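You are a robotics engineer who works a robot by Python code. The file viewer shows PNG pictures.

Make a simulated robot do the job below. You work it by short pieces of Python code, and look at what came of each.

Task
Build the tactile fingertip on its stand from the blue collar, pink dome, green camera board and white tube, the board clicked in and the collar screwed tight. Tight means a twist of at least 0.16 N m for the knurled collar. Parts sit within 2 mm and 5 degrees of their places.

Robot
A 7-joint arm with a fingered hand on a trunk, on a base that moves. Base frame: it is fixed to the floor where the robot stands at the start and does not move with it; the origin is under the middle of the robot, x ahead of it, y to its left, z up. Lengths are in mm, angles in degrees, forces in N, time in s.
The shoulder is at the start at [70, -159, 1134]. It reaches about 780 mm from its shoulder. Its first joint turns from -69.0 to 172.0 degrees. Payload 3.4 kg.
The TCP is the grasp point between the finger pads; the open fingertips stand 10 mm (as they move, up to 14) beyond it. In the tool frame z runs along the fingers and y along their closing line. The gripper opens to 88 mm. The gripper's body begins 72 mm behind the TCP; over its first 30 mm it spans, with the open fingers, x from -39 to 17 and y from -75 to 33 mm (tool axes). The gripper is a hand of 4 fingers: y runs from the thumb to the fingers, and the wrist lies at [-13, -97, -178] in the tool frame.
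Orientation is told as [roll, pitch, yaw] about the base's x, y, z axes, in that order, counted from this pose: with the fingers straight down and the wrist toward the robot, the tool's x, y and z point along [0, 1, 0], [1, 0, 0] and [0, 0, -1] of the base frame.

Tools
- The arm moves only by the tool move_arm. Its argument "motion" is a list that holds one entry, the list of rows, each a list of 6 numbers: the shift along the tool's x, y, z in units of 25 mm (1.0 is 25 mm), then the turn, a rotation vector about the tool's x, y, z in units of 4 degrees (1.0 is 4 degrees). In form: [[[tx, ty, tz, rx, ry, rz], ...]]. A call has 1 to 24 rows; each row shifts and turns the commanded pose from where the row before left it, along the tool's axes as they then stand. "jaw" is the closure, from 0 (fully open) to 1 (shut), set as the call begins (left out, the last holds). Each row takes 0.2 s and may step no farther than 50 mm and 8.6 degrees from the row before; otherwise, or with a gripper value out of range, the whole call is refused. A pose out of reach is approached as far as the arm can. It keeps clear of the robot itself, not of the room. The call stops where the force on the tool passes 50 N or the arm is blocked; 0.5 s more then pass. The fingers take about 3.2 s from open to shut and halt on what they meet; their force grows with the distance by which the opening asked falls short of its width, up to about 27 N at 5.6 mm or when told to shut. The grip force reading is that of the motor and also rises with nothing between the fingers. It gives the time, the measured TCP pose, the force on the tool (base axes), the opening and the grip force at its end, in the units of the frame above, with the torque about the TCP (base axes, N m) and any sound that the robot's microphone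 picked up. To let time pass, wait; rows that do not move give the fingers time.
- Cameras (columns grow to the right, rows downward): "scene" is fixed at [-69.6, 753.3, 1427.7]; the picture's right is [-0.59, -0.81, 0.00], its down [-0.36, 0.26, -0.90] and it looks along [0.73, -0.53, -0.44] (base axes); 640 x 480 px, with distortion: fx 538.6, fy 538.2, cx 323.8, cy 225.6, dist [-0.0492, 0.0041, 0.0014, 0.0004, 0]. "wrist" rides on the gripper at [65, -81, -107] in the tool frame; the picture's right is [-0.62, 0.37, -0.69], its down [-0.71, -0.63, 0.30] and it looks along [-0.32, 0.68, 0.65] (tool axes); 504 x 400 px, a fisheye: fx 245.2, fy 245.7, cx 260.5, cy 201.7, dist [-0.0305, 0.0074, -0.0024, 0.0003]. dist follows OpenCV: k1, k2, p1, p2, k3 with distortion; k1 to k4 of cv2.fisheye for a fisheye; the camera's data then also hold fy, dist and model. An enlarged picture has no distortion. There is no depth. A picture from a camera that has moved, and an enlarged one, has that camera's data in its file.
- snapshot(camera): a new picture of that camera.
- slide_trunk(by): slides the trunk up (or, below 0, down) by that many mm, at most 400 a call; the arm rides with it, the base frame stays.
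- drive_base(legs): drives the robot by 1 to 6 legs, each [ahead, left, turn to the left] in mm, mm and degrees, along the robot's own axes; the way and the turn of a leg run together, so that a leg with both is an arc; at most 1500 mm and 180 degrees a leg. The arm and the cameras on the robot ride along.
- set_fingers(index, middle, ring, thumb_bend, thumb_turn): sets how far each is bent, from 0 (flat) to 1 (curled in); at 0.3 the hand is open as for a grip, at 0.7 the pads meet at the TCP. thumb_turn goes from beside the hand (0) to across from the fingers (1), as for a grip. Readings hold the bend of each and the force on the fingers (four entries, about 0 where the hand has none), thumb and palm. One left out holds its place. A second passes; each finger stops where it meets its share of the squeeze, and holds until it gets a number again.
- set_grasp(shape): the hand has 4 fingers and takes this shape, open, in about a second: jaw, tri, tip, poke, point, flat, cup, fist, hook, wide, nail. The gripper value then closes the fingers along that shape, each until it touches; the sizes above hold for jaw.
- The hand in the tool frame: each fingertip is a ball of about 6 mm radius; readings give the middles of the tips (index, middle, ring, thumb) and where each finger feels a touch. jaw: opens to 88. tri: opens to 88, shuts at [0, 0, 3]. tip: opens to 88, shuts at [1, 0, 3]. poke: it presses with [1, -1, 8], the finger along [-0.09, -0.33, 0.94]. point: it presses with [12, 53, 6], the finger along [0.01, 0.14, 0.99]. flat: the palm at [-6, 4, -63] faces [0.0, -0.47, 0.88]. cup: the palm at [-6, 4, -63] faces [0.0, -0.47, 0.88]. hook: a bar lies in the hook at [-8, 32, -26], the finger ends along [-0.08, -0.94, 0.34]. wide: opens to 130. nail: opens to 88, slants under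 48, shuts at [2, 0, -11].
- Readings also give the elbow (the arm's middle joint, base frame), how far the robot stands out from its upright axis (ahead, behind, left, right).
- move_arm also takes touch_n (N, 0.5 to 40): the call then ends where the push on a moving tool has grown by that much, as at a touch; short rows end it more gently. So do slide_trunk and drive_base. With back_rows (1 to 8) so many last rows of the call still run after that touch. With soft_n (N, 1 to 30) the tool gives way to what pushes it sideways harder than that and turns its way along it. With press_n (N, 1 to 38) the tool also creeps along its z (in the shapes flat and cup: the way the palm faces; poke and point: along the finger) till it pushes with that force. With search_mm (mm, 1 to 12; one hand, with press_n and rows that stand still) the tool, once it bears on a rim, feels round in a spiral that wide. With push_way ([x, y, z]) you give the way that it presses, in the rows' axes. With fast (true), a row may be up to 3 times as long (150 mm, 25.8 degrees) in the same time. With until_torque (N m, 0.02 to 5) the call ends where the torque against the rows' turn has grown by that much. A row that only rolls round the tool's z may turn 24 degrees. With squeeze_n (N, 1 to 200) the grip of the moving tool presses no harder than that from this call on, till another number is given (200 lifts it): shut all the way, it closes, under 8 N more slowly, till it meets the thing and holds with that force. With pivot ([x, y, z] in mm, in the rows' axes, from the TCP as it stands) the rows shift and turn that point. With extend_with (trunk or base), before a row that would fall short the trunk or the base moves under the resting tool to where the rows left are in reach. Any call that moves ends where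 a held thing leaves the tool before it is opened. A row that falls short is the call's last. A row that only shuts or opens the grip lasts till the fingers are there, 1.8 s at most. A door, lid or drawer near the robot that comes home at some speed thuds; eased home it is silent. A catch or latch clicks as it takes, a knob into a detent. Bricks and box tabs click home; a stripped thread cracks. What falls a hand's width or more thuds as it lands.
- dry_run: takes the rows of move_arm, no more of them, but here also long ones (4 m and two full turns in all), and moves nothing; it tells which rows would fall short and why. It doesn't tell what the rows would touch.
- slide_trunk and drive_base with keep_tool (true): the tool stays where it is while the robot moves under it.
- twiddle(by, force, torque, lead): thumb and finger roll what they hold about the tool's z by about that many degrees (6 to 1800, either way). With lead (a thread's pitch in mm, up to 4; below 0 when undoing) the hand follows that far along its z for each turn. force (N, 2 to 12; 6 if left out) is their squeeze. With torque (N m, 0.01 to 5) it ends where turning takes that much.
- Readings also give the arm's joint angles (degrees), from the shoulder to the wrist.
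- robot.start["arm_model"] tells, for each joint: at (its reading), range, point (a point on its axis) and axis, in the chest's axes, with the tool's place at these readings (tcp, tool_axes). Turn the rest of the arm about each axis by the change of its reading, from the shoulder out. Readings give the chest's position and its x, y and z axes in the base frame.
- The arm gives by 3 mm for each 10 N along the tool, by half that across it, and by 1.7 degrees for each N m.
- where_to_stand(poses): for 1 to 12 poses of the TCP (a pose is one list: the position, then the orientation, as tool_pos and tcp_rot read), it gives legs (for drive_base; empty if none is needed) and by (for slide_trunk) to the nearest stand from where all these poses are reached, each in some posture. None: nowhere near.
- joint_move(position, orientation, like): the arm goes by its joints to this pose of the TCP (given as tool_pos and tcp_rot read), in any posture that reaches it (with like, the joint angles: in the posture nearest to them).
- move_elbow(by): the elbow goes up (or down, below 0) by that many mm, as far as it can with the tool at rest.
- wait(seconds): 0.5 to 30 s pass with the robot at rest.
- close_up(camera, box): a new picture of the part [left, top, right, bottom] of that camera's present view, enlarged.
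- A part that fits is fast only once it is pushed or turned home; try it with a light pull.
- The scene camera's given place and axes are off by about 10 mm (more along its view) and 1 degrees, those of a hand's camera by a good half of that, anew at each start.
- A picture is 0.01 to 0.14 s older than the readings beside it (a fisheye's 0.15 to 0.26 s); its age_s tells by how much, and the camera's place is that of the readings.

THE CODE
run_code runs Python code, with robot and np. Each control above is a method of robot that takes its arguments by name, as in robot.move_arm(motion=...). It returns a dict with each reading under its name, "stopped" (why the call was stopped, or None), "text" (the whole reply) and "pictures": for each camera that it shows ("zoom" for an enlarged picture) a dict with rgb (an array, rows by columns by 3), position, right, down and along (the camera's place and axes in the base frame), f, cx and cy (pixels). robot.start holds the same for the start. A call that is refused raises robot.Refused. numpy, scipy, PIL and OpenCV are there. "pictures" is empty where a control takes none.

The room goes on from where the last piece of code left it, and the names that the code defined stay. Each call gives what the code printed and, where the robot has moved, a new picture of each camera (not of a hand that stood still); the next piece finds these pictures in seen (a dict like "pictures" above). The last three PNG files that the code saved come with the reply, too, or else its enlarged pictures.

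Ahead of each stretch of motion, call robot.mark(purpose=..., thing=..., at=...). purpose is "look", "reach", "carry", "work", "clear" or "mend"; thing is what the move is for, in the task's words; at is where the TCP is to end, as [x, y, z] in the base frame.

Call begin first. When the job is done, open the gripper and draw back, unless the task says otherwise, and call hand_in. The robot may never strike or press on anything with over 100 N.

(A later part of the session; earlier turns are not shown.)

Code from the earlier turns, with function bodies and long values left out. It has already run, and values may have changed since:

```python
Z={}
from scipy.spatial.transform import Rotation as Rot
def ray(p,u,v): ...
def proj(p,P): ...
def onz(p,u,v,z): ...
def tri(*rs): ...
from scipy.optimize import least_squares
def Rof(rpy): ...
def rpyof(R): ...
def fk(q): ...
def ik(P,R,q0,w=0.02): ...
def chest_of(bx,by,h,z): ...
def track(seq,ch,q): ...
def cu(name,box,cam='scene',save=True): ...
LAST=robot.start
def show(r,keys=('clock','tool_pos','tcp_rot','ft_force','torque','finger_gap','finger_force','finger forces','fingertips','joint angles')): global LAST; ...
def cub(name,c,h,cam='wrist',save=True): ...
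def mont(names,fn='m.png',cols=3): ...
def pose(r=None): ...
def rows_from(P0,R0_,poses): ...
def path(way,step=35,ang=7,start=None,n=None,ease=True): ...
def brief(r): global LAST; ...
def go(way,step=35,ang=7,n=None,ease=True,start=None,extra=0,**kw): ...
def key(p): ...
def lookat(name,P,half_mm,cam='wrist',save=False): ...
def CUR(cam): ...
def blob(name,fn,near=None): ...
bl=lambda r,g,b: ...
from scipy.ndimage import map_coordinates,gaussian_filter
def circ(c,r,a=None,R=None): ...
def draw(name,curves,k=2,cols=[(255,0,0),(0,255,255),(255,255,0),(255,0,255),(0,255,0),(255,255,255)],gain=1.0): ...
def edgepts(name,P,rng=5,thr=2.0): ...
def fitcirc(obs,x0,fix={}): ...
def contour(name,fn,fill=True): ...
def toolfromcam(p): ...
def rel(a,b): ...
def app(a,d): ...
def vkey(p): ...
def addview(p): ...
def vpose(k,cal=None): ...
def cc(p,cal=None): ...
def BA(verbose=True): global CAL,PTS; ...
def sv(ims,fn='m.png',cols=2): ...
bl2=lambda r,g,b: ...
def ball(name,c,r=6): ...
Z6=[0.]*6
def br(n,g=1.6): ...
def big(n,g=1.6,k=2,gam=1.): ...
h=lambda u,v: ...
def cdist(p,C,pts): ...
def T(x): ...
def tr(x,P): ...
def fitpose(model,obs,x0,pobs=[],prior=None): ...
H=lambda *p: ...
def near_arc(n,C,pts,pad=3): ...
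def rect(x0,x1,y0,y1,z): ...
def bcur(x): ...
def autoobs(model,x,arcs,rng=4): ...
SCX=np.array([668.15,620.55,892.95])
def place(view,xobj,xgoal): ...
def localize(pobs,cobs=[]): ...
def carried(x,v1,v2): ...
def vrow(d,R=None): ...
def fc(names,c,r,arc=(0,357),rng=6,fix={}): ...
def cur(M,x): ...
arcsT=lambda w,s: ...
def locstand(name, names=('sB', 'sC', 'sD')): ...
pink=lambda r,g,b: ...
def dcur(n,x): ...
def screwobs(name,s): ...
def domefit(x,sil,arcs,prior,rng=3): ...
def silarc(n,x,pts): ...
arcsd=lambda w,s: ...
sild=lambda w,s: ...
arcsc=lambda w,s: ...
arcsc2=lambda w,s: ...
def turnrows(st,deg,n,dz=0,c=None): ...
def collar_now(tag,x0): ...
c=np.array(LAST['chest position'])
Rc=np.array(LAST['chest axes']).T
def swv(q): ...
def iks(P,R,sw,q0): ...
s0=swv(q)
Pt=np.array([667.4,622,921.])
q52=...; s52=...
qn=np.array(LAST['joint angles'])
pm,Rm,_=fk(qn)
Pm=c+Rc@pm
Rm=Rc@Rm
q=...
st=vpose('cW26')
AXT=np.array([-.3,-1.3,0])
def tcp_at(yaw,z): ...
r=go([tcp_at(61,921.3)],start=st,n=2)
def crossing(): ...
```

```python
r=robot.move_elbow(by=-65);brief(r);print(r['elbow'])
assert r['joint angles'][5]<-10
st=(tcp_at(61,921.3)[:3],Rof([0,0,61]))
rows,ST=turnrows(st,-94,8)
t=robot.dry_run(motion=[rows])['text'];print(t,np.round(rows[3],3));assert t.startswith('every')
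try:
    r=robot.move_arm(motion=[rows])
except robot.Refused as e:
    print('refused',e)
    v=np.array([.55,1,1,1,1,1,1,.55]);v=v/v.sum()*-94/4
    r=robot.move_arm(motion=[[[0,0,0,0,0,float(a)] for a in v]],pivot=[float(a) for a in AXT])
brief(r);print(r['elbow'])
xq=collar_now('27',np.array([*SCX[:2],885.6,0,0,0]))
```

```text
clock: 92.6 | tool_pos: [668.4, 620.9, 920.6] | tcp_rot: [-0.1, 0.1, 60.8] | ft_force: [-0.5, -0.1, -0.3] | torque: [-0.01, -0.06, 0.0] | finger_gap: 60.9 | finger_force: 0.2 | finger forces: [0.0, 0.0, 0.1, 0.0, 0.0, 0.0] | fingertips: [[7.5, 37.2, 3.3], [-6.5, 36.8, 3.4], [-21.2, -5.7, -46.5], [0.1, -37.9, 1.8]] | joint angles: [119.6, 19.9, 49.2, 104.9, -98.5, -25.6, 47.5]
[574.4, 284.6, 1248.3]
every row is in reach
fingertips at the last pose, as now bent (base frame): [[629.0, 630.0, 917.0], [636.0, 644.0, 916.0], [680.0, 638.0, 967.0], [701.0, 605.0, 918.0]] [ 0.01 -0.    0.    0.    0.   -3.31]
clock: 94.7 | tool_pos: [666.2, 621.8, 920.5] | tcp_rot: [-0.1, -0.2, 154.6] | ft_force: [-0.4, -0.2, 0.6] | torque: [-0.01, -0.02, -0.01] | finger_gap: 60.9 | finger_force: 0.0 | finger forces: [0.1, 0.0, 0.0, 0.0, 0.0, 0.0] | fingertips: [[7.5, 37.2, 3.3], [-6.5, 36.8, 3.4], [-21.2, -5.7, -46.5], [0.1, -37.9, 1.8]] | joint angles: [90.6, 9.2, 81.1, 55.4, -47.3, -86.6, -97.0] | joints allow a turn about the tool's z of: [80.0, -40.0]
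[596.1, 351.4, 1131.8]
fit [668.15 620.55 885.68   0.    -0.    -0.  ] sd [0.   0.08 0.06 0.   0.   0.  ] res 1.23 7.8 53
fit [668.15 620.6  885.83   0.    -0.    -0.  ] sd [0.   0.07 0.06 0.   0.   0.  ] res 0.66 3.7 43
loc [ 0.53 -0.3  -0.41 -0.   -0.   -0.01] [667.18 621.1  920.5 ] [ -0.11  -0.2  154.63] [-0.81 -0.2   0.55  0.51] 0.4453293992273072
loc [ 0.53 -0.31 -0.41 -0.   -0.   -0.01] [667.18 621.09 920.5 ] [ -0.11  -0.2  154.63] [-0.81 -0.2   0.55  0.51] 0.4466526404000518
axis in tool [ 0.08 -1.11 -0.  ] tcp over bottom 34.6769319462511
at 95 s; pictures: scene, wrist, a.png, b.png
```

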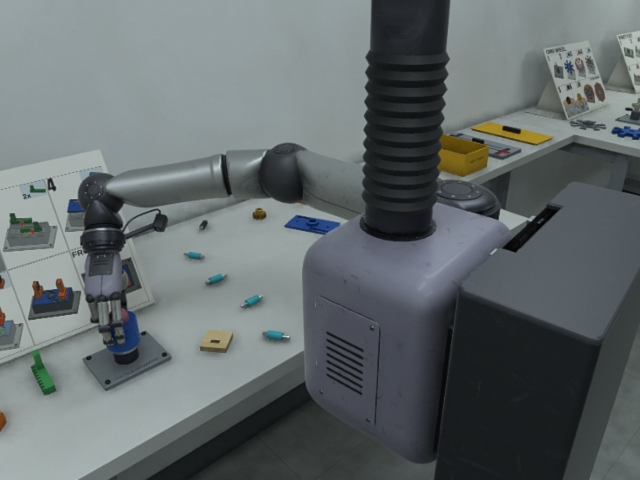

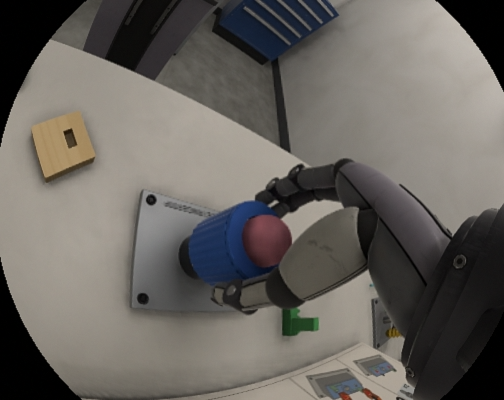

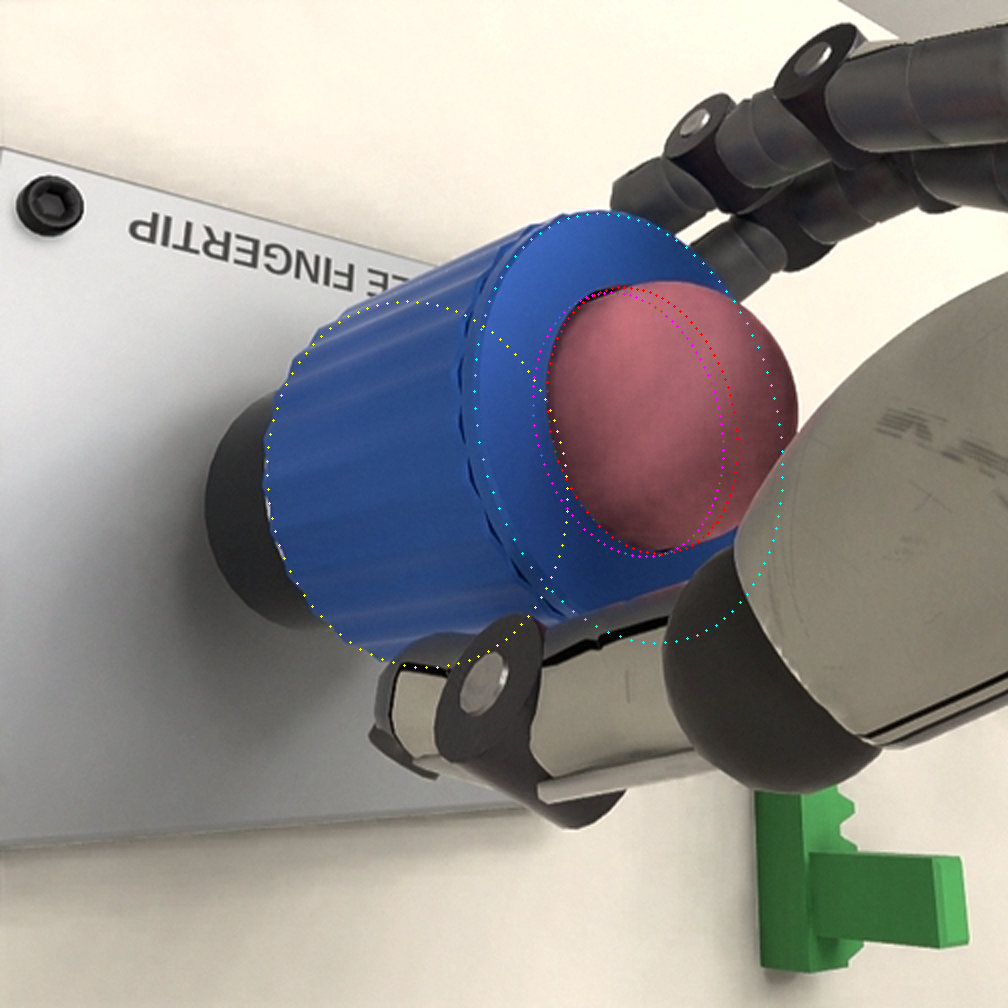

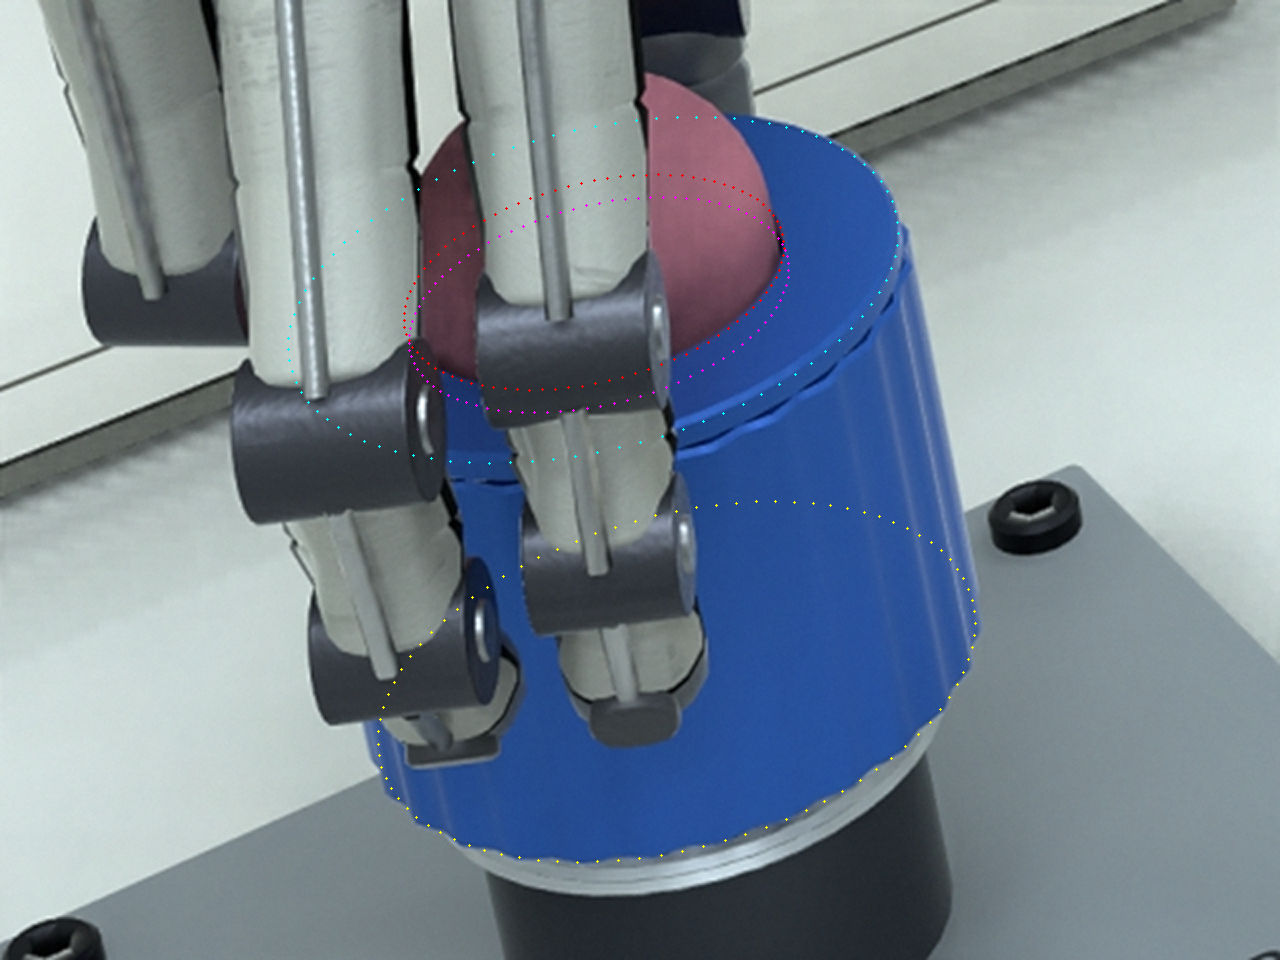

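```python
st=(vpose('cW27')[0],Rof([-.1,-.05,154.7]))
rows,ST=turnrows(st,180,22,dz=-1.2)
t=robot.dry_run(motion=[rows])['text'];print(t);assert t.startswith('every')
r=robot.move_arm(motion=[[Z6]],jaw=1,squeeze_n=9);brief(r)
r=robot.move_arm(motion=[rows],until_torque=0.2);brief(r);print(r['elbow'])
xq=collar_now('28',np.array([*SCX[:2],885,0,0,0]))
```

```text
every row is in reach
fingertips at the last pose, as now bent (base frame): [[706.0, 612.0, 915.0], [699.0, 598.0, 914.0], [654.0, 604.0, 965.0], [634.0, 637.0, 916.0]]
clock: 96.4 | tool_pos: [666.6, 621.6, 920.6] | tcp_rot: [0.0, -0.1, 155.0] | ft_force: [-0.6, 1.1, -0.7] | mean force: [-0.29, 0.25, -0.28] | torque: [0.02, -0.04, -0.03] | finger_gap: 44.8 | finger_force: 9.8 | finger forces: [4.6, 4.1, 0.0, 0.0, 8.6, 0.0] | fingertips: [[7.9, 28.4, 2.8], [-7.1, 28.3, 3.3], [-20.6, -7.0, -51.8], [1.6, -30.3, 3.6]] | touch: [[6.6, 23.2, 3.0], [-6.7, 24.0, 2.7], -, [-0.2, -26.4, 3.1]] | joint angles: [90.7, 9.0, 81.0, 55.0, -47.4, -86.9, -97.4] | joints allow a turn about the tool's z of: [80.0, -40.0]
clock: 101.3 | tool_pos: [668.7, 620.1, 919.5] | tcp_rot: [0.0, -0.1, -24.9] | ft_force: [0.5, -1.2, 2.1] | torque: [-0.03, -0.02, 0.05] | finger_gap: 44.5 | finger_force: 8.7 | finger forces: [4.7, 4.7, 0.0, 0.1, 8.4, 0.1] | fingertips: [[8.8, 27.0, 3.2], [-7.1, 28.3, 3.3], [-20.8, -4.2, -54.5], [0.1, -31.3, 3.0]] | touch: [[7.0, 24.9, 3.2], [-6.0, 24.1, 3.1], -, [0.0, -26.0, 2.5]] | joint angles: [117.8, -3.5, 53.6, 91.2, -90.8, -76.6, 129.4] | joints allow a turn about the tool's z of: [90.0, -80.0]
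[552.3, 398.2, 1248.1]
fit [668.15 620.64 885.05  -0.     0.     0.  ] sd [0.   0.07 0.06 0.   0.   0.  ] res 0.57 8.0 46
fit [668.15 620.64 885.07  -0.    -0.     0.  ] sd [0.   0.07 0.05 0.   0.   0.  ] res 0.62 1.6 53
loc [0.03 0.15 0.17 0.   0.   0.02] [668.15 620.04 919.  ] [ -0.09  -0.04 -24.86] [-1.36 -0.51  0.91  0.33] 0.2160272487427632
loc [0.03 0.15 0.17 0.   0.   0.02] [668.15 620.04 919.  ] [ -0.09  -0.04 -24.86] [-1.36 -0.51  0.91  0.33] 0.21650555622051582
axis in tool [ 0.46 -0.22 -0.  ] tcp over bottom 33.92595721128646
at 101 s; pictures: scene, wrist, a.png, b.png
```

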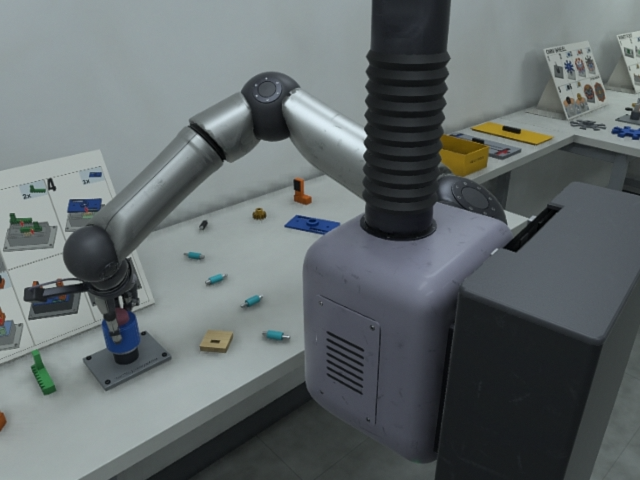

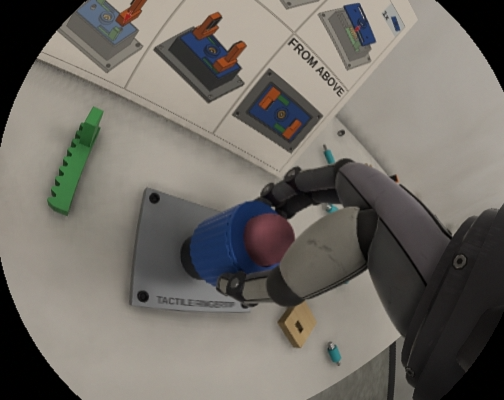

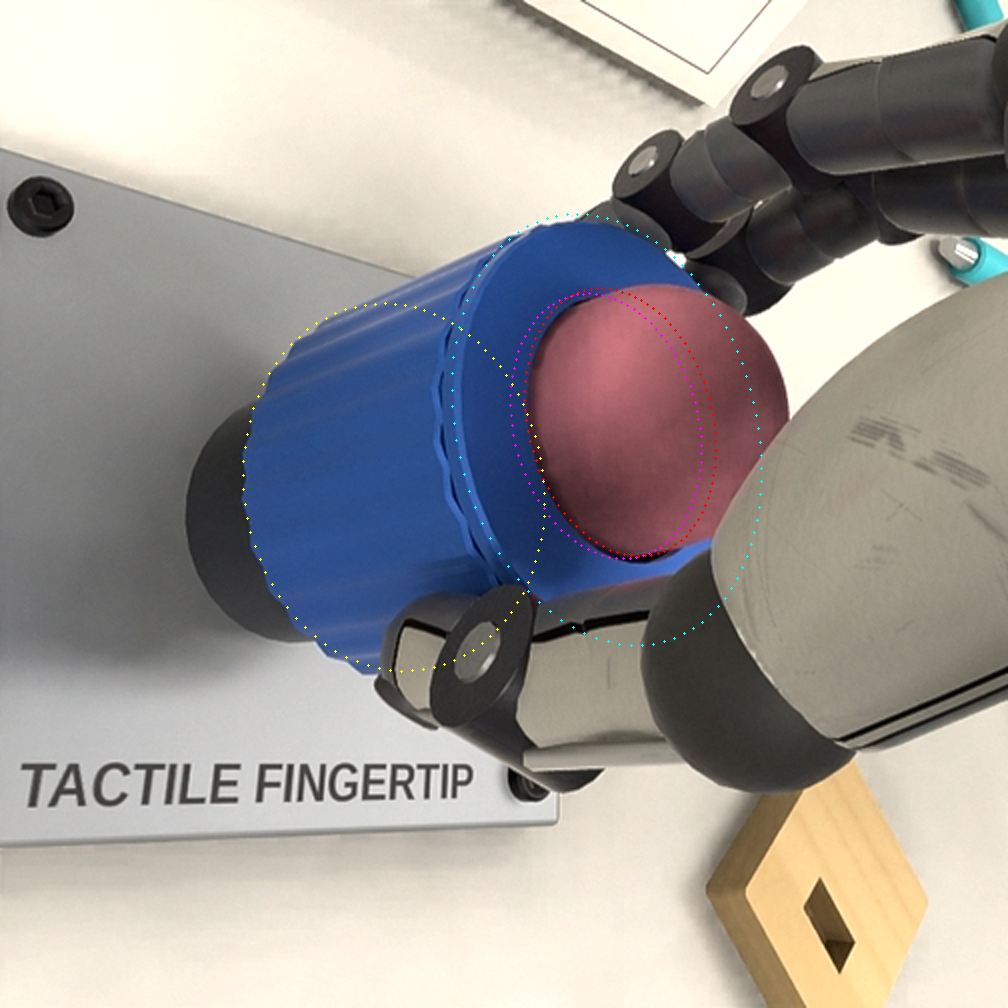

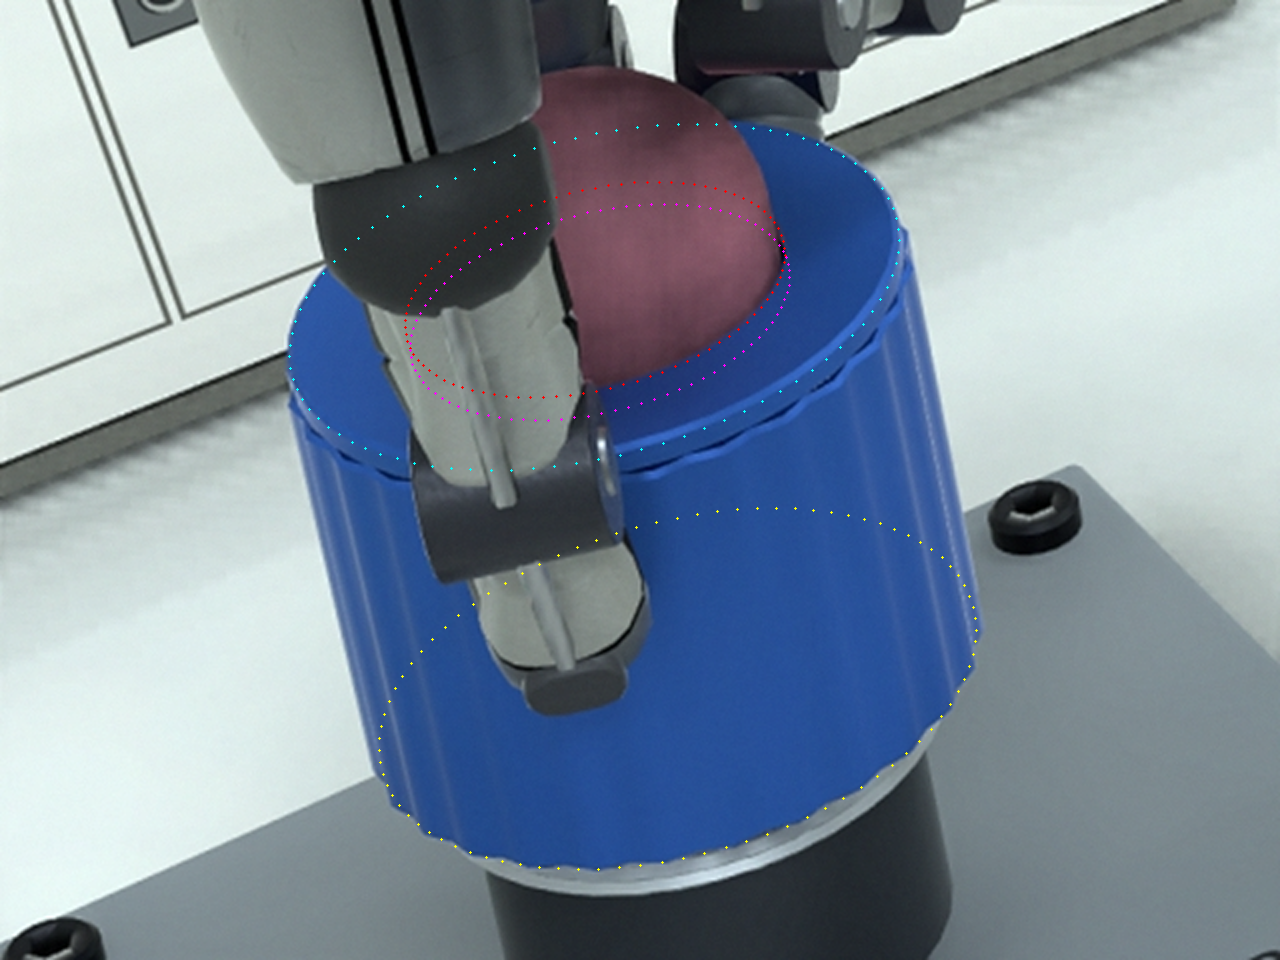

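```python
AXT=np.array([-.1,-1.0,0])
def ideal(yaw,z=920): return tcp_at(yaw,z)[:3],Rof([0,0,yaw])
def wind_back(deg,dz=0,shift=(0,0)):
    y=LAST['tcp_rot'][2]
    r=robot.move_arm(motion=[[Z6]],jaw=0.3)
    st=ideal(y);n=max(2,int(np.ceil(deg/13.5+.9)));v=np.ones(n)
    if n>=5: v[0]=v[-1]=.55
    ps=[]
    for a in np.cumsum(v)/v.sum():
        P,R=ideal(y+deg*a);ps.append((P+a*np.r_[shift,dz],R))
    rows=rows_from(*st,ps)
    t=robot.dry_run(motion=[rows])['text'];assert t.startswith('every'),t
    r=robot.move_arm(motion=[rows]);brief(r);assert r['stopped'] is None;return r
def stroke(deg,n,lim=0.2,sq=9):
    y=LAST['tcp_rot'][2];rows,_=turnrows(ideal(y),deg,n,dz=-deg/360*1.5-.1)
    t=robot.dry_run(motion=[rows])['text'];assert t.startswith('every'),t
    r=robot.move_arm(motion=[[Z6]],jaw=1,squeeze_n=sq);brief(r)
    r=robot.move_arm(motion=[rows],until_torque=lim);brief(r);print(r['elbow']);return r
r=wind_back(185,dz=.7)
e=np.array(r['tool_pos'][:2])-tcp_at(r['tcp_rot'][2],920)[:2];print(e);assert np.linalg.norm(e)<3
r=stroke(225,23)
xq=collar_now('29',np.array([*SCX[:2],884.1,0,0,0]))
```

```text
clock: 106.2 | tool_pos: [666.3, 621.6, 919.4] | tcp_rot: [0.1, 0.1, 159.9] | ft_force: [-0.9, 0.1, -0.8] | torque: [0.0, 0.01, -0.05] | finger_gap: 62.7 | finger_force: 0.0 | finger forces: [0.1, 0.0, 0.0, 0.0, 0.1, 0.1] | fingertips: [[6.3, 37.4, 2.5], [-6.9, 37.4, 3.6], [-20.9, -6.0, -47.0], [0.1, -38.0, 4.0]] | joint angles: [90.2, 6.5, 81.1, 51.3, -48.1, -90.7, -102.1] | joints allow a turn about the tool's z of: [80.0, -40.0]
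[-0.88  0.8 ]
clock: 107.9 | tool_pos: [666.1, 621.8, 918.9] | tcp_rot: [0.2, 0.1, 159.6] | ft_force: [-0.7, -0.1, 0.1] | mean force: [-0.34, 0.28, -0.1] | torque: [-0.03, -0.01, -0.05] | finger_gap: 44.7 | finger_force: 9.1 | finger forces: [4.3, 4.5, 0.1, 0.0, 8.3, 0.0] | fingertips: [[8.4, 27.4, 2.9], [-6.9, 27.9, 2.8], [-21.0, -6.2, -50.9], [0.0, -31.4, 1.9]] | touch: [[7.3, 24.1, 3.5], [-7.2, 24.6, 2.9], -, [-0.2, -26.7, 2.4]] | joint angles: [90.1, 6.5, 81.2, 51.4, -48.2, -90.6, -101.9] | joints allow a turn about the tool's z of: [80.0, -40.0]
clock: 113.0 | tool_pos: [667.9, 621.4, 917.9] | tcp_rot: [-0.1, 0.0, -65.1] | ft_force: [-1.0, -2.6, 0.2] | torque: [-0.01, 0.01, 0.02] | finger_gap: 44.4 | finger_force: 9.5 | finger forces: [4.5, 4.6, 0.0, 0.1, 8.0, 0.1] | fingertips: [[6.4, 27.8, 3.1], [-6.9, 27.9, 2.8], [-22.0, -2.8, -55.8], [0.4, -30.1, 4.0]] | touch: [[5.8, 23.9, 3.0], [-6.9, 24.7, 3.3], -, [-1.1, -26.9, 2.7]] | joint angles: [112.6, -14.4, 49.8, 67.4, -68.4, -92.5, 147.6] | joints allow a turn about the tool's z of: [50.0, -120.0]
[536.2, 447.1, 1216.8]
fit [668.15 620.62 883.49   0.    -0.    -0.  ] sd [0.   0.09 0.07 0.   0.   0.  ] res 1.22 4.5 44
fit [668.15 620.56 883.52   0.    -0.     0.  ] sd [0.   0.1  0.07 0.   0.   0.  ] res 1.09 3.8 43
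loc [ 0.19 -1.02 -0.05 -0.    0.01  0.04] [668.55 620.13 918.09] [ -0.15  -0.09 -65.07] [-0.08  1.58 -1.6  -1.01  1.48 -0.66] 0.6245347971562993
loc [ 0.19 -1.02 -0.05 -0.    0.01  0.04] [668.55 620.13 918.09] [ -0.15  -0.09 -65.07] [-0.08  1.59 -1.61 -1.    1.48 -0.66] 0.626233995793783
axis in tool [-0.19 -0.55 -0.  ] tcp over bottom 34.566184466445975
at 113 s; pictures: scene, wrist, a.png, b.png
```

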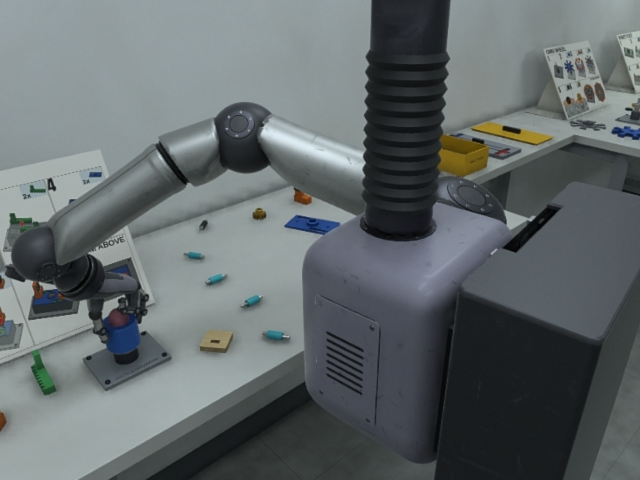

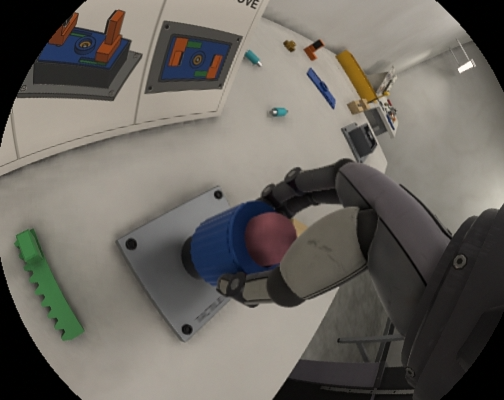

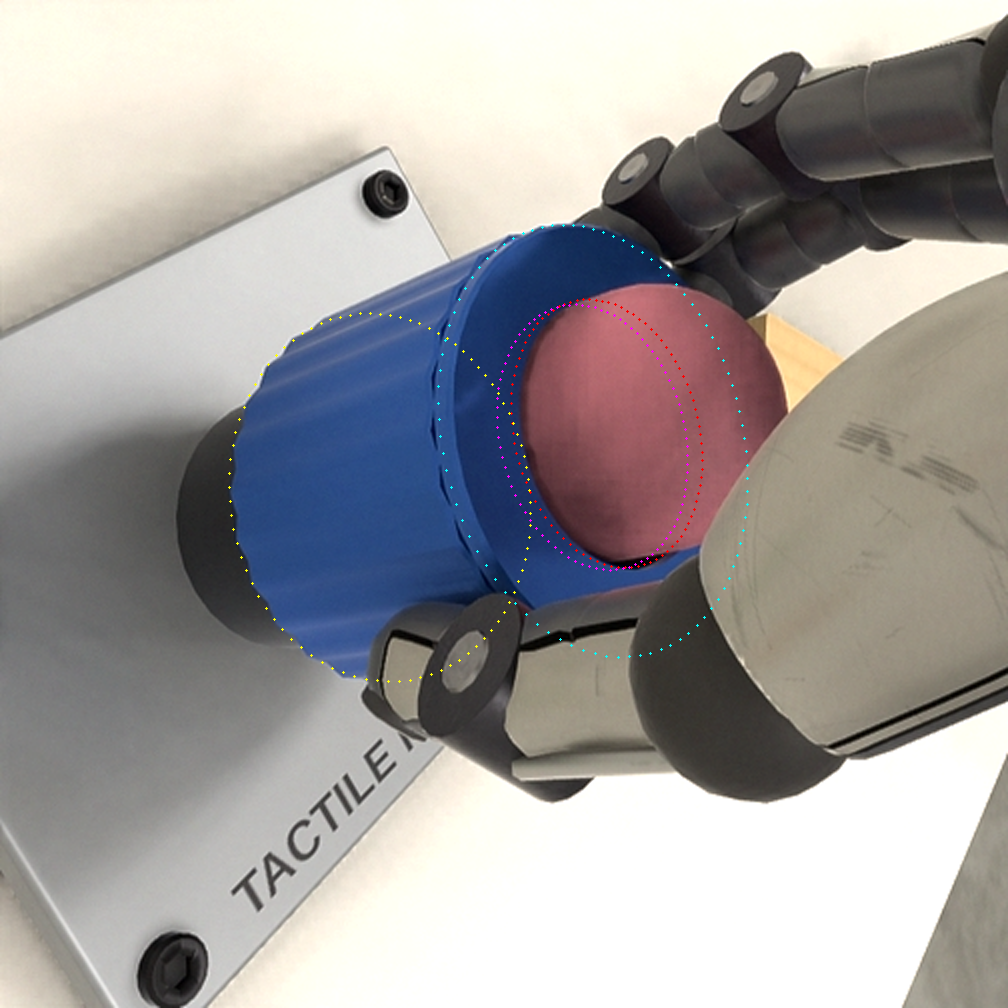

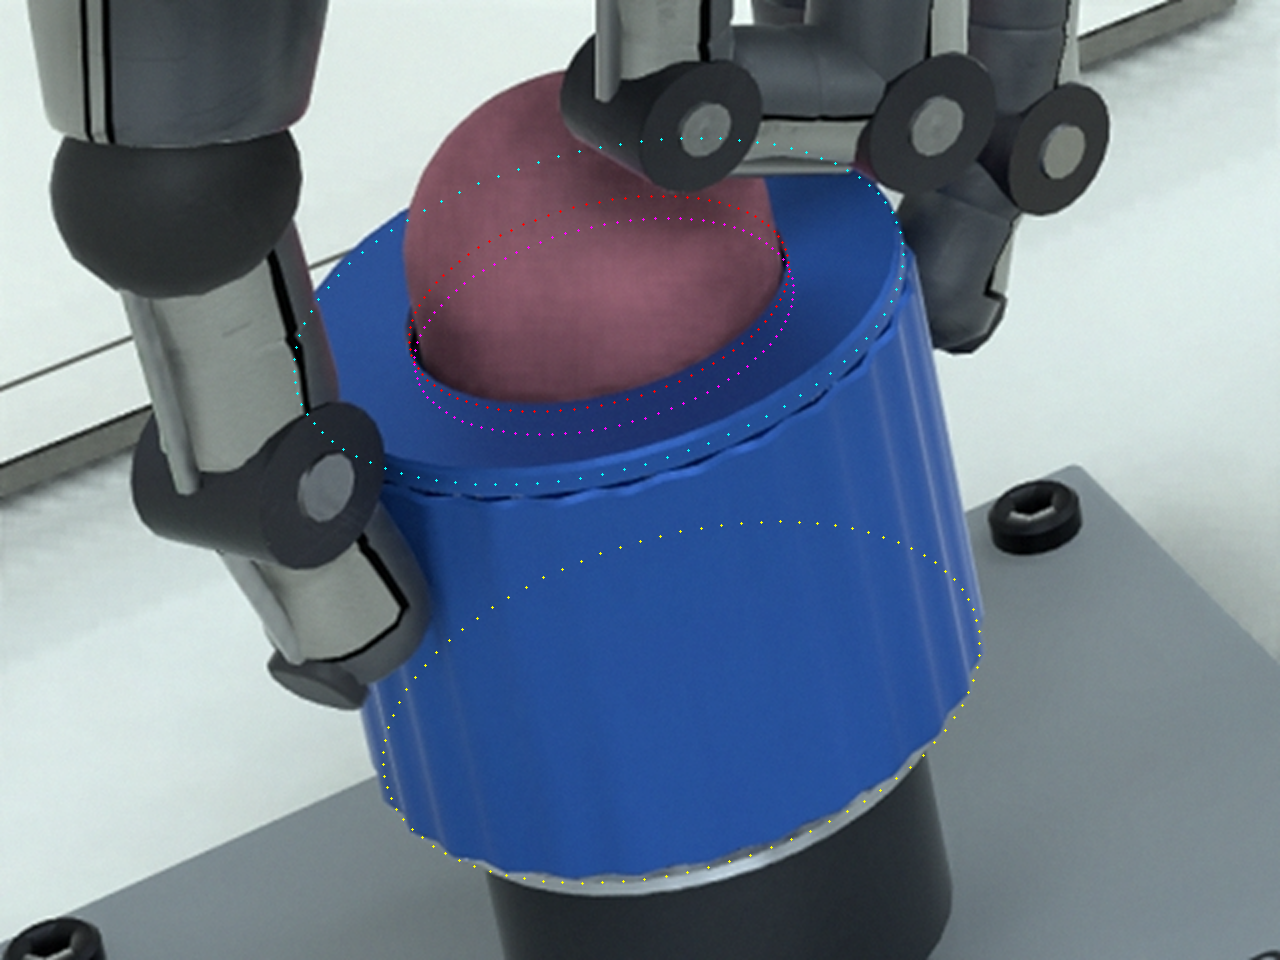

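```python
def cheight(n):
    im=gaussian_filter(Z[n]['rgb'].astype(float),(.8,.8,0));b=(im[...,2]-im[...,0])
    p=cc(n);zs=np.arange(877,890,.05);out=[]
    for (c0,rad),arc,sg in [(([0,0,0],25.4),np.arange(125,215,1.5),1),(([0,0,43.4],15.7),np.arange(140,215,2),-1)]:
        zz=[]
        for P in circ([*SCX[:2],c0[2]],rad,arc):
            uv=proj(p,P+zs[:,None]*[0,0,1]);v=map_coordinates(b,[uv[:,1],uv[:,0]],order=1);g=sg*gaussian_filter(np.gradient(v),4)
            if g.max()>.3: zz.append(zs[np.argmax(g)])
        out.append(round(float(np.median(zz)),2) if zz else None)
    return out
for t in range(24,30): print(t,cheight('cS%d'%t))
r=wind_back(225,dz=.7)
e=np.array(r['tool_pos'][:2])-tcp_at(r['tcp_rot'][2],920)[:2];print(e);assert np.linalg.norm(e)<3
r=stroke(225,23)
lookat('cS30',[668,620,908],60,'scene');print(cheight('cS30'));sv([br('cS30')],'a.png')
```

```text
24 [886.65, 886.55]
25 [886.32, 886.25]
26 [886.25, 886.1]
27 [886.25, 886.15]
28 [885.5, 885.4]
29 [884.55, 884.45]
clock: 118.6 | tool_pos: [667.0, 620.8, 918.7] | tcp_rot: [0.0, 0.0, 159.8] | ft_force: [-0.4, -0.1, 0.5] | torque: [0.01, -0.02, 0.0] | finger_gap: 62.9 | finger_force: 0.0 | finger forces: [0.1, 0.0, 0.1, 0.0, 0.0, 0.1] | fingertips: [[7.2, 36.8, 3.2], [-6.7, 36.6, 3.1], [-20.6, -5.9, -46.0], [-0.3, -37.7, 2.8]] | joint angles: [90.8, 6.5, 79.6, 51.4, -46.7, -90.0, -102.7] | joints allow a turn about the tool's z of: [80.0, -40.0]
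[-0.18 -0.  ]
clock: 120.2 | tool_pos: [666.7, 620.9, 918.6] | tcp_rot: [0.0, 0.1, 159.7] | ft_force: [-2.0, 0.5, -0.3] | mean force: [-0.73, 0.15, 0.14] | torque: [-0.02, 0.0, -0.01] | finger_gap: 45.1 | finger_force: 9.3 | finger forces: [5.0, 4.8, 0.1, 0.1, 8.2, 0.1] | fingertips: [[7.1, 28.3, 3.5], [-7.8, 28.5, 3.4], [-21.0, -6.8, -50.6], [-0.2, -30.0, 1.6]] | touch: [[6.2, 24.9, 2.6], [-7.7, 25.4, 3.5], -, [-0.2, -26.0, 2.4]] | joint angles: [90.8, 6.6, 79.6, 51.4, -46.7, -89.9, -102.6] | joints allow a turn about the tool's z of: [80.0, -40.0]
clock: 125.9 | tool_pos: [667.9, 619.6, 917.6] | tcp_rot: [-0.4, -0.1, -64.8] | ft_force: [-2.2, -0.9, -0.1] | torque: [0.03, 0.01, -0.01] | finger_gap: 44.7 | finger_force: 9.2 | finger forces: [4.1, 4.3, 0.1, 0.0, 8.5, 0.0] | fingertips: [[6.9, 27.9, 3.3], [-7.8, 28.5, 3.4], [-21.0, -2.8, -56.2], [0.3, -30.8, 2.5]] | touch: [[5.5, 24.0, 2.9], [-6.7, 23.8, 3.9], -, [-0.5, -26.9, 3.4]] | joint angles: [114.4, -15.8, 47.0, 67.5, -65.2, -90.5, 146.4] | joints allow a turn about the tool's z of: [50.0, -120.0]
[529.9, 451.5, 1225.8]
[883.62, 883.5]
at 126 s; pictures: scene, wrist, a.png
```

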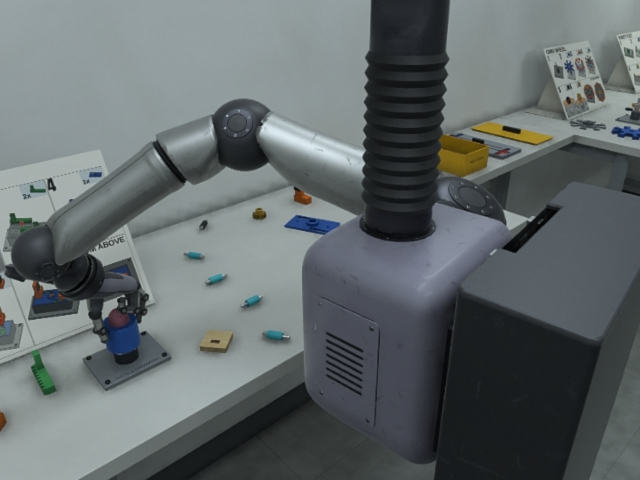

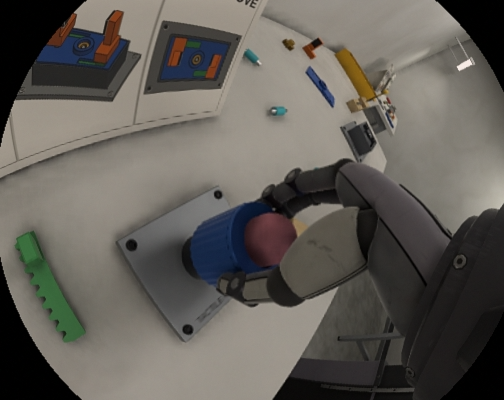

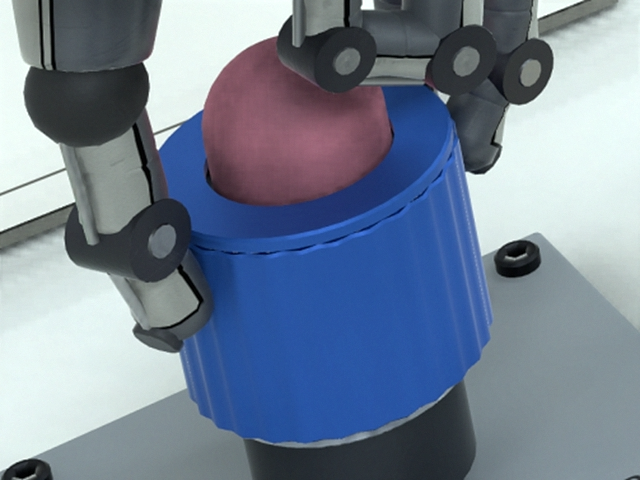

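```python
r=wind_back(225,dz=.7,shift=(-.2,-.1))
e=np.array(r['tool_pos'][:2])-tcp_at(r['tcp_rot'][2],920)[:2];print(e);assert np.linalg.norm(e)<3
r=stroke(225,24,lim=0.13,sq=7)
lookat('cS31',[668,620,908],60,'scene');print(cheight('cS31'));sv([br('cS31')],'a.png')
```

```text
clock: 132.0 | tool_pos: [667.2, 620.5, 918.3] | tcp_rot: [0.1, -0.1, 160.1] | ft_force: [-0.4, -1.0, -0.2] | torque: [0.01, 0.0, -0.01] | finger_gap: 62.6 | finger_force: 0.1 | finger forces: [0.0, 0.0, 0.0, 0.0, 0.0, 0.0] | fingertips: [[6.9, 35.1, 3.3], [-8.2, 37.3, 3.3], [-20.5, -6.1, -46.9], [-0.9, -37.7, 2.9]] | joint angles: [90.8, 6.1, 79.7, 50.7, -46.7, -90.6, -102.9] | joints allow a turn about the tool's z of: [80.0, -40.0]
[ 0.02 -0.3 ]
clock: 133.7 | tool_pos: [666.8, 620.6, 918.1] | tcp_rot: [0.2, 0.0, 160.0] | ft_force: [-1.0, -0.2, -0.7] | mean force: [-0.53, 0.13, 0.02] | torque: [-0.02, 0.0, 0.03] | finger_gap: 45.5 | finger_force: 6.9 | finger forces: [3.8, 3.9, 0.0, 0.0, 6.1, 0.1] | fingertips: [[7.2, 27.5, 3.0], [-7.4, 27.9, 2.6], [-21.4, -4.6, -50.9], [-0.6, -30.8, 3.2]] | touch: [[5.5, 24.9, 3.2], [-7.3, 24.4, 2.7], -, [-0.2, -26.0, 3.4]] | joint angles: [90.8, 6.1, 79.6, 50.7, -46.7, -90.6, -102.8] | joints allow a turn about the tool's z of: [80.0, -40.0]
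clock: 139.0 | tool_pos: [667.4, 618.7, 918.6] | tcp_rot: [-0.3, -0.2, -64.8] | ft_force: [-2.7, -1.4, 0.1] | torque: [0.05, 0.03, 0.01] | finger_gap: 45.9 | finger_force: 7.1 | finger forces: [2.9, 3.6, 0.1, 0.0, 6.3, 0.1] | fingertips: [[8.5, 26.1, 3.0], [-7.4, 27.9, 2.6], [-21.1, -4.1, -55.3], [-0.6, -30.8, 3.2]] | touch: [[6.3, 22.4, 2.2], [-7.3, 24.0, 2.9], -, [0.4, -26.1, 2.9]] | joint angles: [114.1, -15.6, 47.4, 67.5, -65.6, -90.9, 146.5] | joints allow a turn about the tool's z of: [50.0, -120.0]
[530.0, 451.2, 1222.2]
[882.65, 882.6]
at 139 s; pictures: scene, wrist, a.png
```

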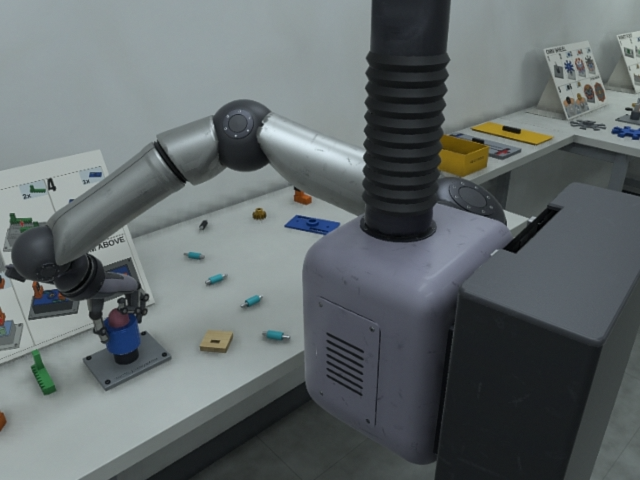

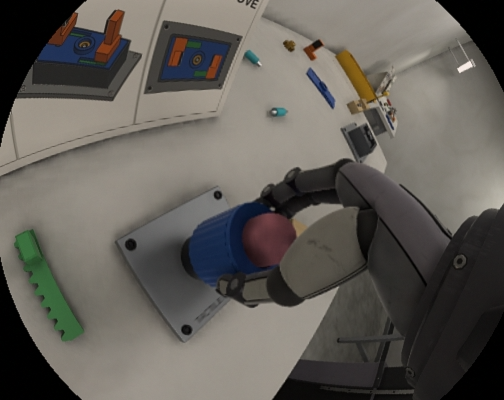

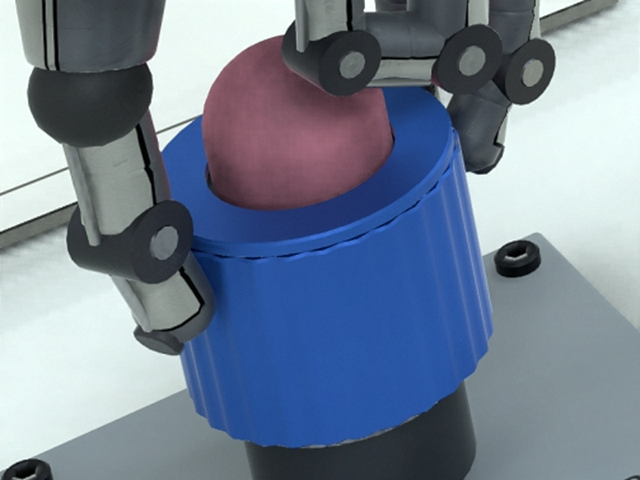

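```python
r=wind_back(222,dz=.7,shift=(-.3,-.1))
e=np.array(r['tool_pos'][:2])-tcp_at(r['tcp_rot'][2],920)[:2];print(e);assert np.linalg.norm(e)<3
r=stroke(222,24,lim=0.13,sq=7)
lookat('cS32',[668,620,908],60,'scene');print(cheight('cS32'));lookat('cW32',[668,620,910],55);sv([br('cS32'),br('cW32')],'a.png')
```

```text
clock: 144.4 | tool_pos: [667.4, 620.1, 919.0] | tcp_rot: [-0.2, 0.0, 156.8] | ft_force: [0.1, 0.9, -0.2] | torque: [-0.03, 0.03, -0.01] | finger_gap: 63.7 | finger_force: 0.0 | finger forces: [0.1, 0.1, 0.0, 0.1, 0.0, 0.0] | fingertips: [[7.6, 36.3, 4.1], [-6.7, 36.3, 4.3], [-20.6, -6.7, -47.0], [-0.4, -38.1, 2.6]] | joint angles: [90.3, 8.3, 80.5, 53.9, -47.4, -87.7, -99.6] | joints allow a turn about the tool's z of: [80.0, -40.0]
[ 0.21 -0.75]
clock: 146.3 | tool_pos: [666.9, 620.6, 918.8] | tcp_rot: [-0.1, 0.1, 156.6] | ft_force: [-1.4, 0.9, -0.2] | mean force: [-0.86, 0.52, 0.01] | torque: [0.02, 0.05, 0.06] | finger_gap: 45.3 | finger_force: 7.4 | finger forces: [3.3, 4.1, 0.1, 0.1, 5.6, 0.0] | fingertips: [[8.4, 27.2, 3.6], [-7.1, 27.0, 3.0], [-20.9, -5.2, -52.2], [-0.2, -31.4, 1.9]] | touch: [[6.6, 24.0, 3.0], [-6.2, 25.1, 3.1], -, [0.0, -25.4, 2.6]] | joint angles: [90.3, 8.3, 80.4, 54.0, -47.5, -87.6, -99.4] | joints allow a turn about the tool's z of: [80.0, -40.0]
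clock: 150.0 | tool_pos: [671.2, 616.2, 918.3] | tcp_rot: [-0.2, -0.2, 21.5] | ft_force: [-0.1, -5.0, 0.6] | torque: [-0.01, 0.0, 0.11] | finger_gap: 43.7 | finger_force: 7.6 | finger forces: [3.3, 1.0, 0.1, 0.0, 6.8, 0.0] | fingertips: [[7.8, 26.3, 2.7], [-8.6, 24.7, 3.2], [-20.2, -3.5, -55.5], [-0.9, -30.6, 3.5]] | touch: [[7.5, 22.6, 2.9], [-6.3, 20.7, 2.4], -, [0.1, -26.7, 2.5]] | joint angles: [128.6, 3.8, 42.3, 106.9, -107.4, -41.1, 105.0] | joints allow a turn about the tool's z of: [140.0, -30.0] | stopped in row 16: the torque grew by the amount asked; the commanded pose is now the measured one
[541.0, 355.9, 1291.1]
[882.15, 882.1]
at 150 s; pictures: scene, wrist, a.png
```

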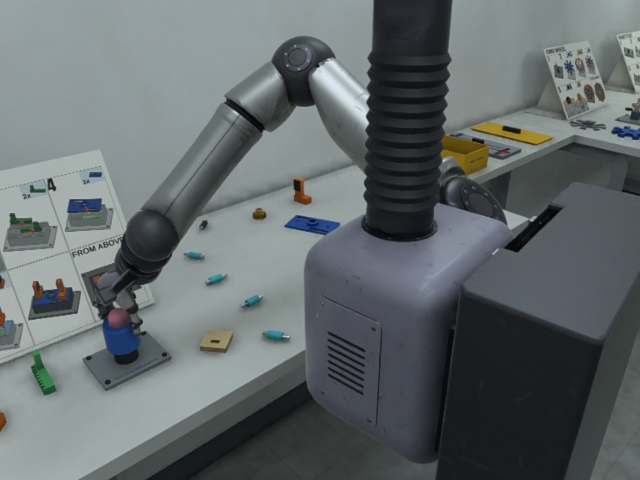

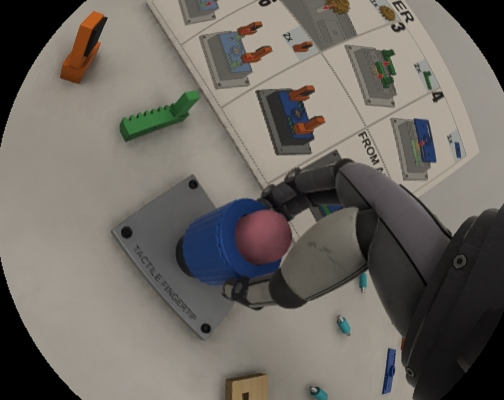

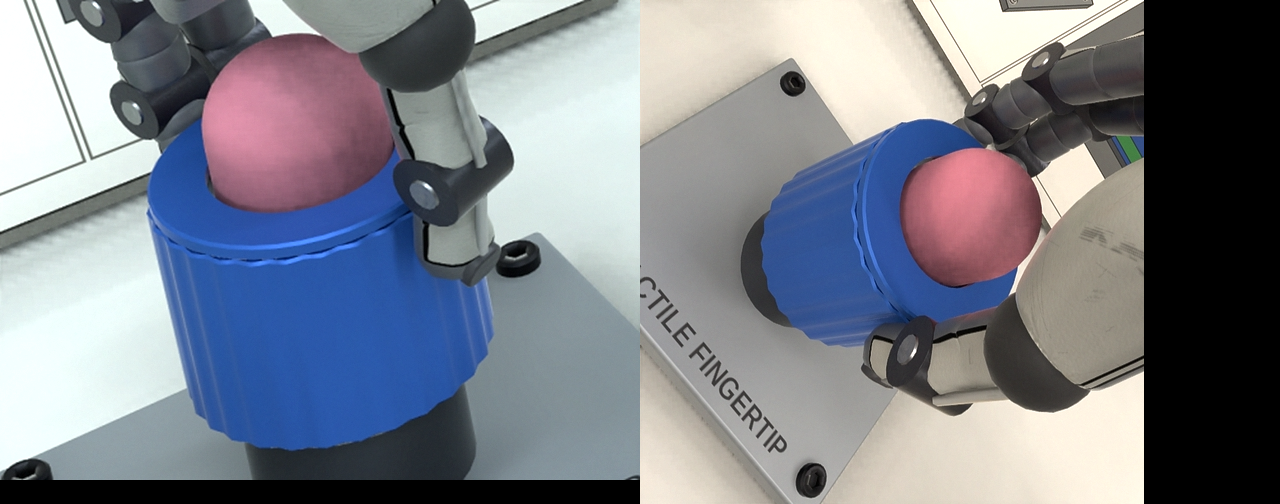

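```python
r=robot.move_arm(motion=[[Z6]],jaw=0.32);brief(r)
cub('standW33',(195,255),95,save=False);locstand('standW33',('sA','sB','sC','sD'))
st=vpose('standW33');print(st[1].T@([*SCX[:2],st[0][2]]-st[0]))
r=go([tcp_at(35,917.5)],start=st,n=3)
cub('standW34',(195,255),95,save=False);locstand('standW34',('sA','sB','sC','sD'))
st=vpose('standW34');ax=st[1].T@([*SCX[:2],st[0][2]]-st[0]);print(ax)
d=ax-AXT;assert np.linalg.norm(d)<3
r=robot.move_arm(motion=[[[float(d[0]/25),float(d[1]/25),0,0,0,0]]+[Z6]*7],jaw=1,squeeze_n=17);brief(r)
lookat('cS35',[668,620,908],45,'scene');print(cheight('cS35'));lookat('cW35',[668,620,910],55);sv([br('cS35'),br('cW35')],'a.png')
```

```text
clock: 151.8 | tool_pos: [671.8, 618.3, 918.1] | tcp_rot: [-0.2, -0.2, 21.5] | ft_force: [-0.5, 0.6, -0.2] | mean force: [-0.06, -1.61, 0.08] | torque: [0.02, -0.01, -0.03] | finger_gap: 60.1 | finger_force: 0.1 | finger forces: [0.1, 0.1, 0.1, 0.1, 0.0, 0.0] | fingertips: [[7.0, 35.0, 3.0], [-8.0, 34.8, 3.2], [-21.3, -5.6, -46.5], [0.3, -36.1, 2.5]] | joint angles: [128.6, 3.7, 42.3, 106.8, -107.4, -41.0, 105.2] | joints allow a turn about the tool's z of: [140.0, -30.0]
loc [-0.29 -0.21 -0.08 -0.01  0.    0.  ] [671.66 618.17 917.84] [-0.22 -0.19 21.54] [ 0.12  0.72  0.38 -0.1  -0.54 -0.2 ] 0.15863564432581256
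loc [-0.29 -0.21 -0.08 -0.01  0.    0.  ] [671.66 618.17 917.84] [-0.22 -0.19 21.54] [ 0.12  0.72  0.38 -0.1  -0.54 -0.2 ] 0.1585790917923049
[ 3.5  -2.39 -0.02]
clock: 152.9 | tool_pos: [668.0, 622.6, 918.5] | tcp_rot: [0.0, 0.1, 35.9] | ft_force: [-0.6, 0.3, 0.4] | torque: [0.01, -0.02, 0.0] | finger_gap: 60.4 | finger_force: 0.1 | finger forces: [0.0, 0.1, 0.1, 0.0, 0.0, 0.1] | fingertips: [[7.0, 35.0, 3.0], [-6.9, 35.9, 3.1], [-21.3, -5.6, -46.5], [0.3, -36.1, 2.5]] | joint angles: [128.7, 6.8, 40.9, 107.6, -110.7, -31.2, 93.8] | joints allow a turn about the tool's z of: [150.0, -20.0]
loc [-0.33  0.03  0.16  0.01  0.   -0.04] [668.28 621.96 918.1 ] [-0.05  0.07 35.87] [ 1.14  0.94 -1.81  0.35  0.29 -1.83] 0.38224719560035514
loc [-0.33  0.03  0.17  0.01  0.   -0.04] [668.28 621.96 918.1 ] [-0.05  0.07 35.87] [ 1.15  0.94 -1.81  0.36  0.29 -1.83] 0.38315121239349703
[-1.06 -0.93  0.  ]
clock: 154.7 | tool_pos: [667.4, 621.8, 917.5] | tcp_rot: [-0.1, 0.1, 36.2] | ft_force: [-0.6, -0.3, 0.5] | mean force: [-0.35, -0.21, 0.52] | torque: [-0.05, 0.05, 0.02] | finger_gap: 42.4 | finger_force: 16.8 | finger forces: [7.6, 7.8, 0.0, 0.0, 16.6, 0.0] | fingertips: [[7.5, 27.9, 2.5], [-8.0, 27.4, 3.0], [-21.3, -6.0, -52.2], [0.3, -30.2, 2.7]] | touch: [[6.7, 23.5, 2.6], [-7.1, 23.4, 3.2], -, [0.5, -25.4, 3.8]] | joint angles: [128.7, 6.9, 40.8, 107.7, -110.9, -31.1, 93.8] | joints allow a turn about the tool's z of: [150.0, -20.0]
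[887.2, 882.1]
at 155 s; pictures: scene, wrist, a.png
```

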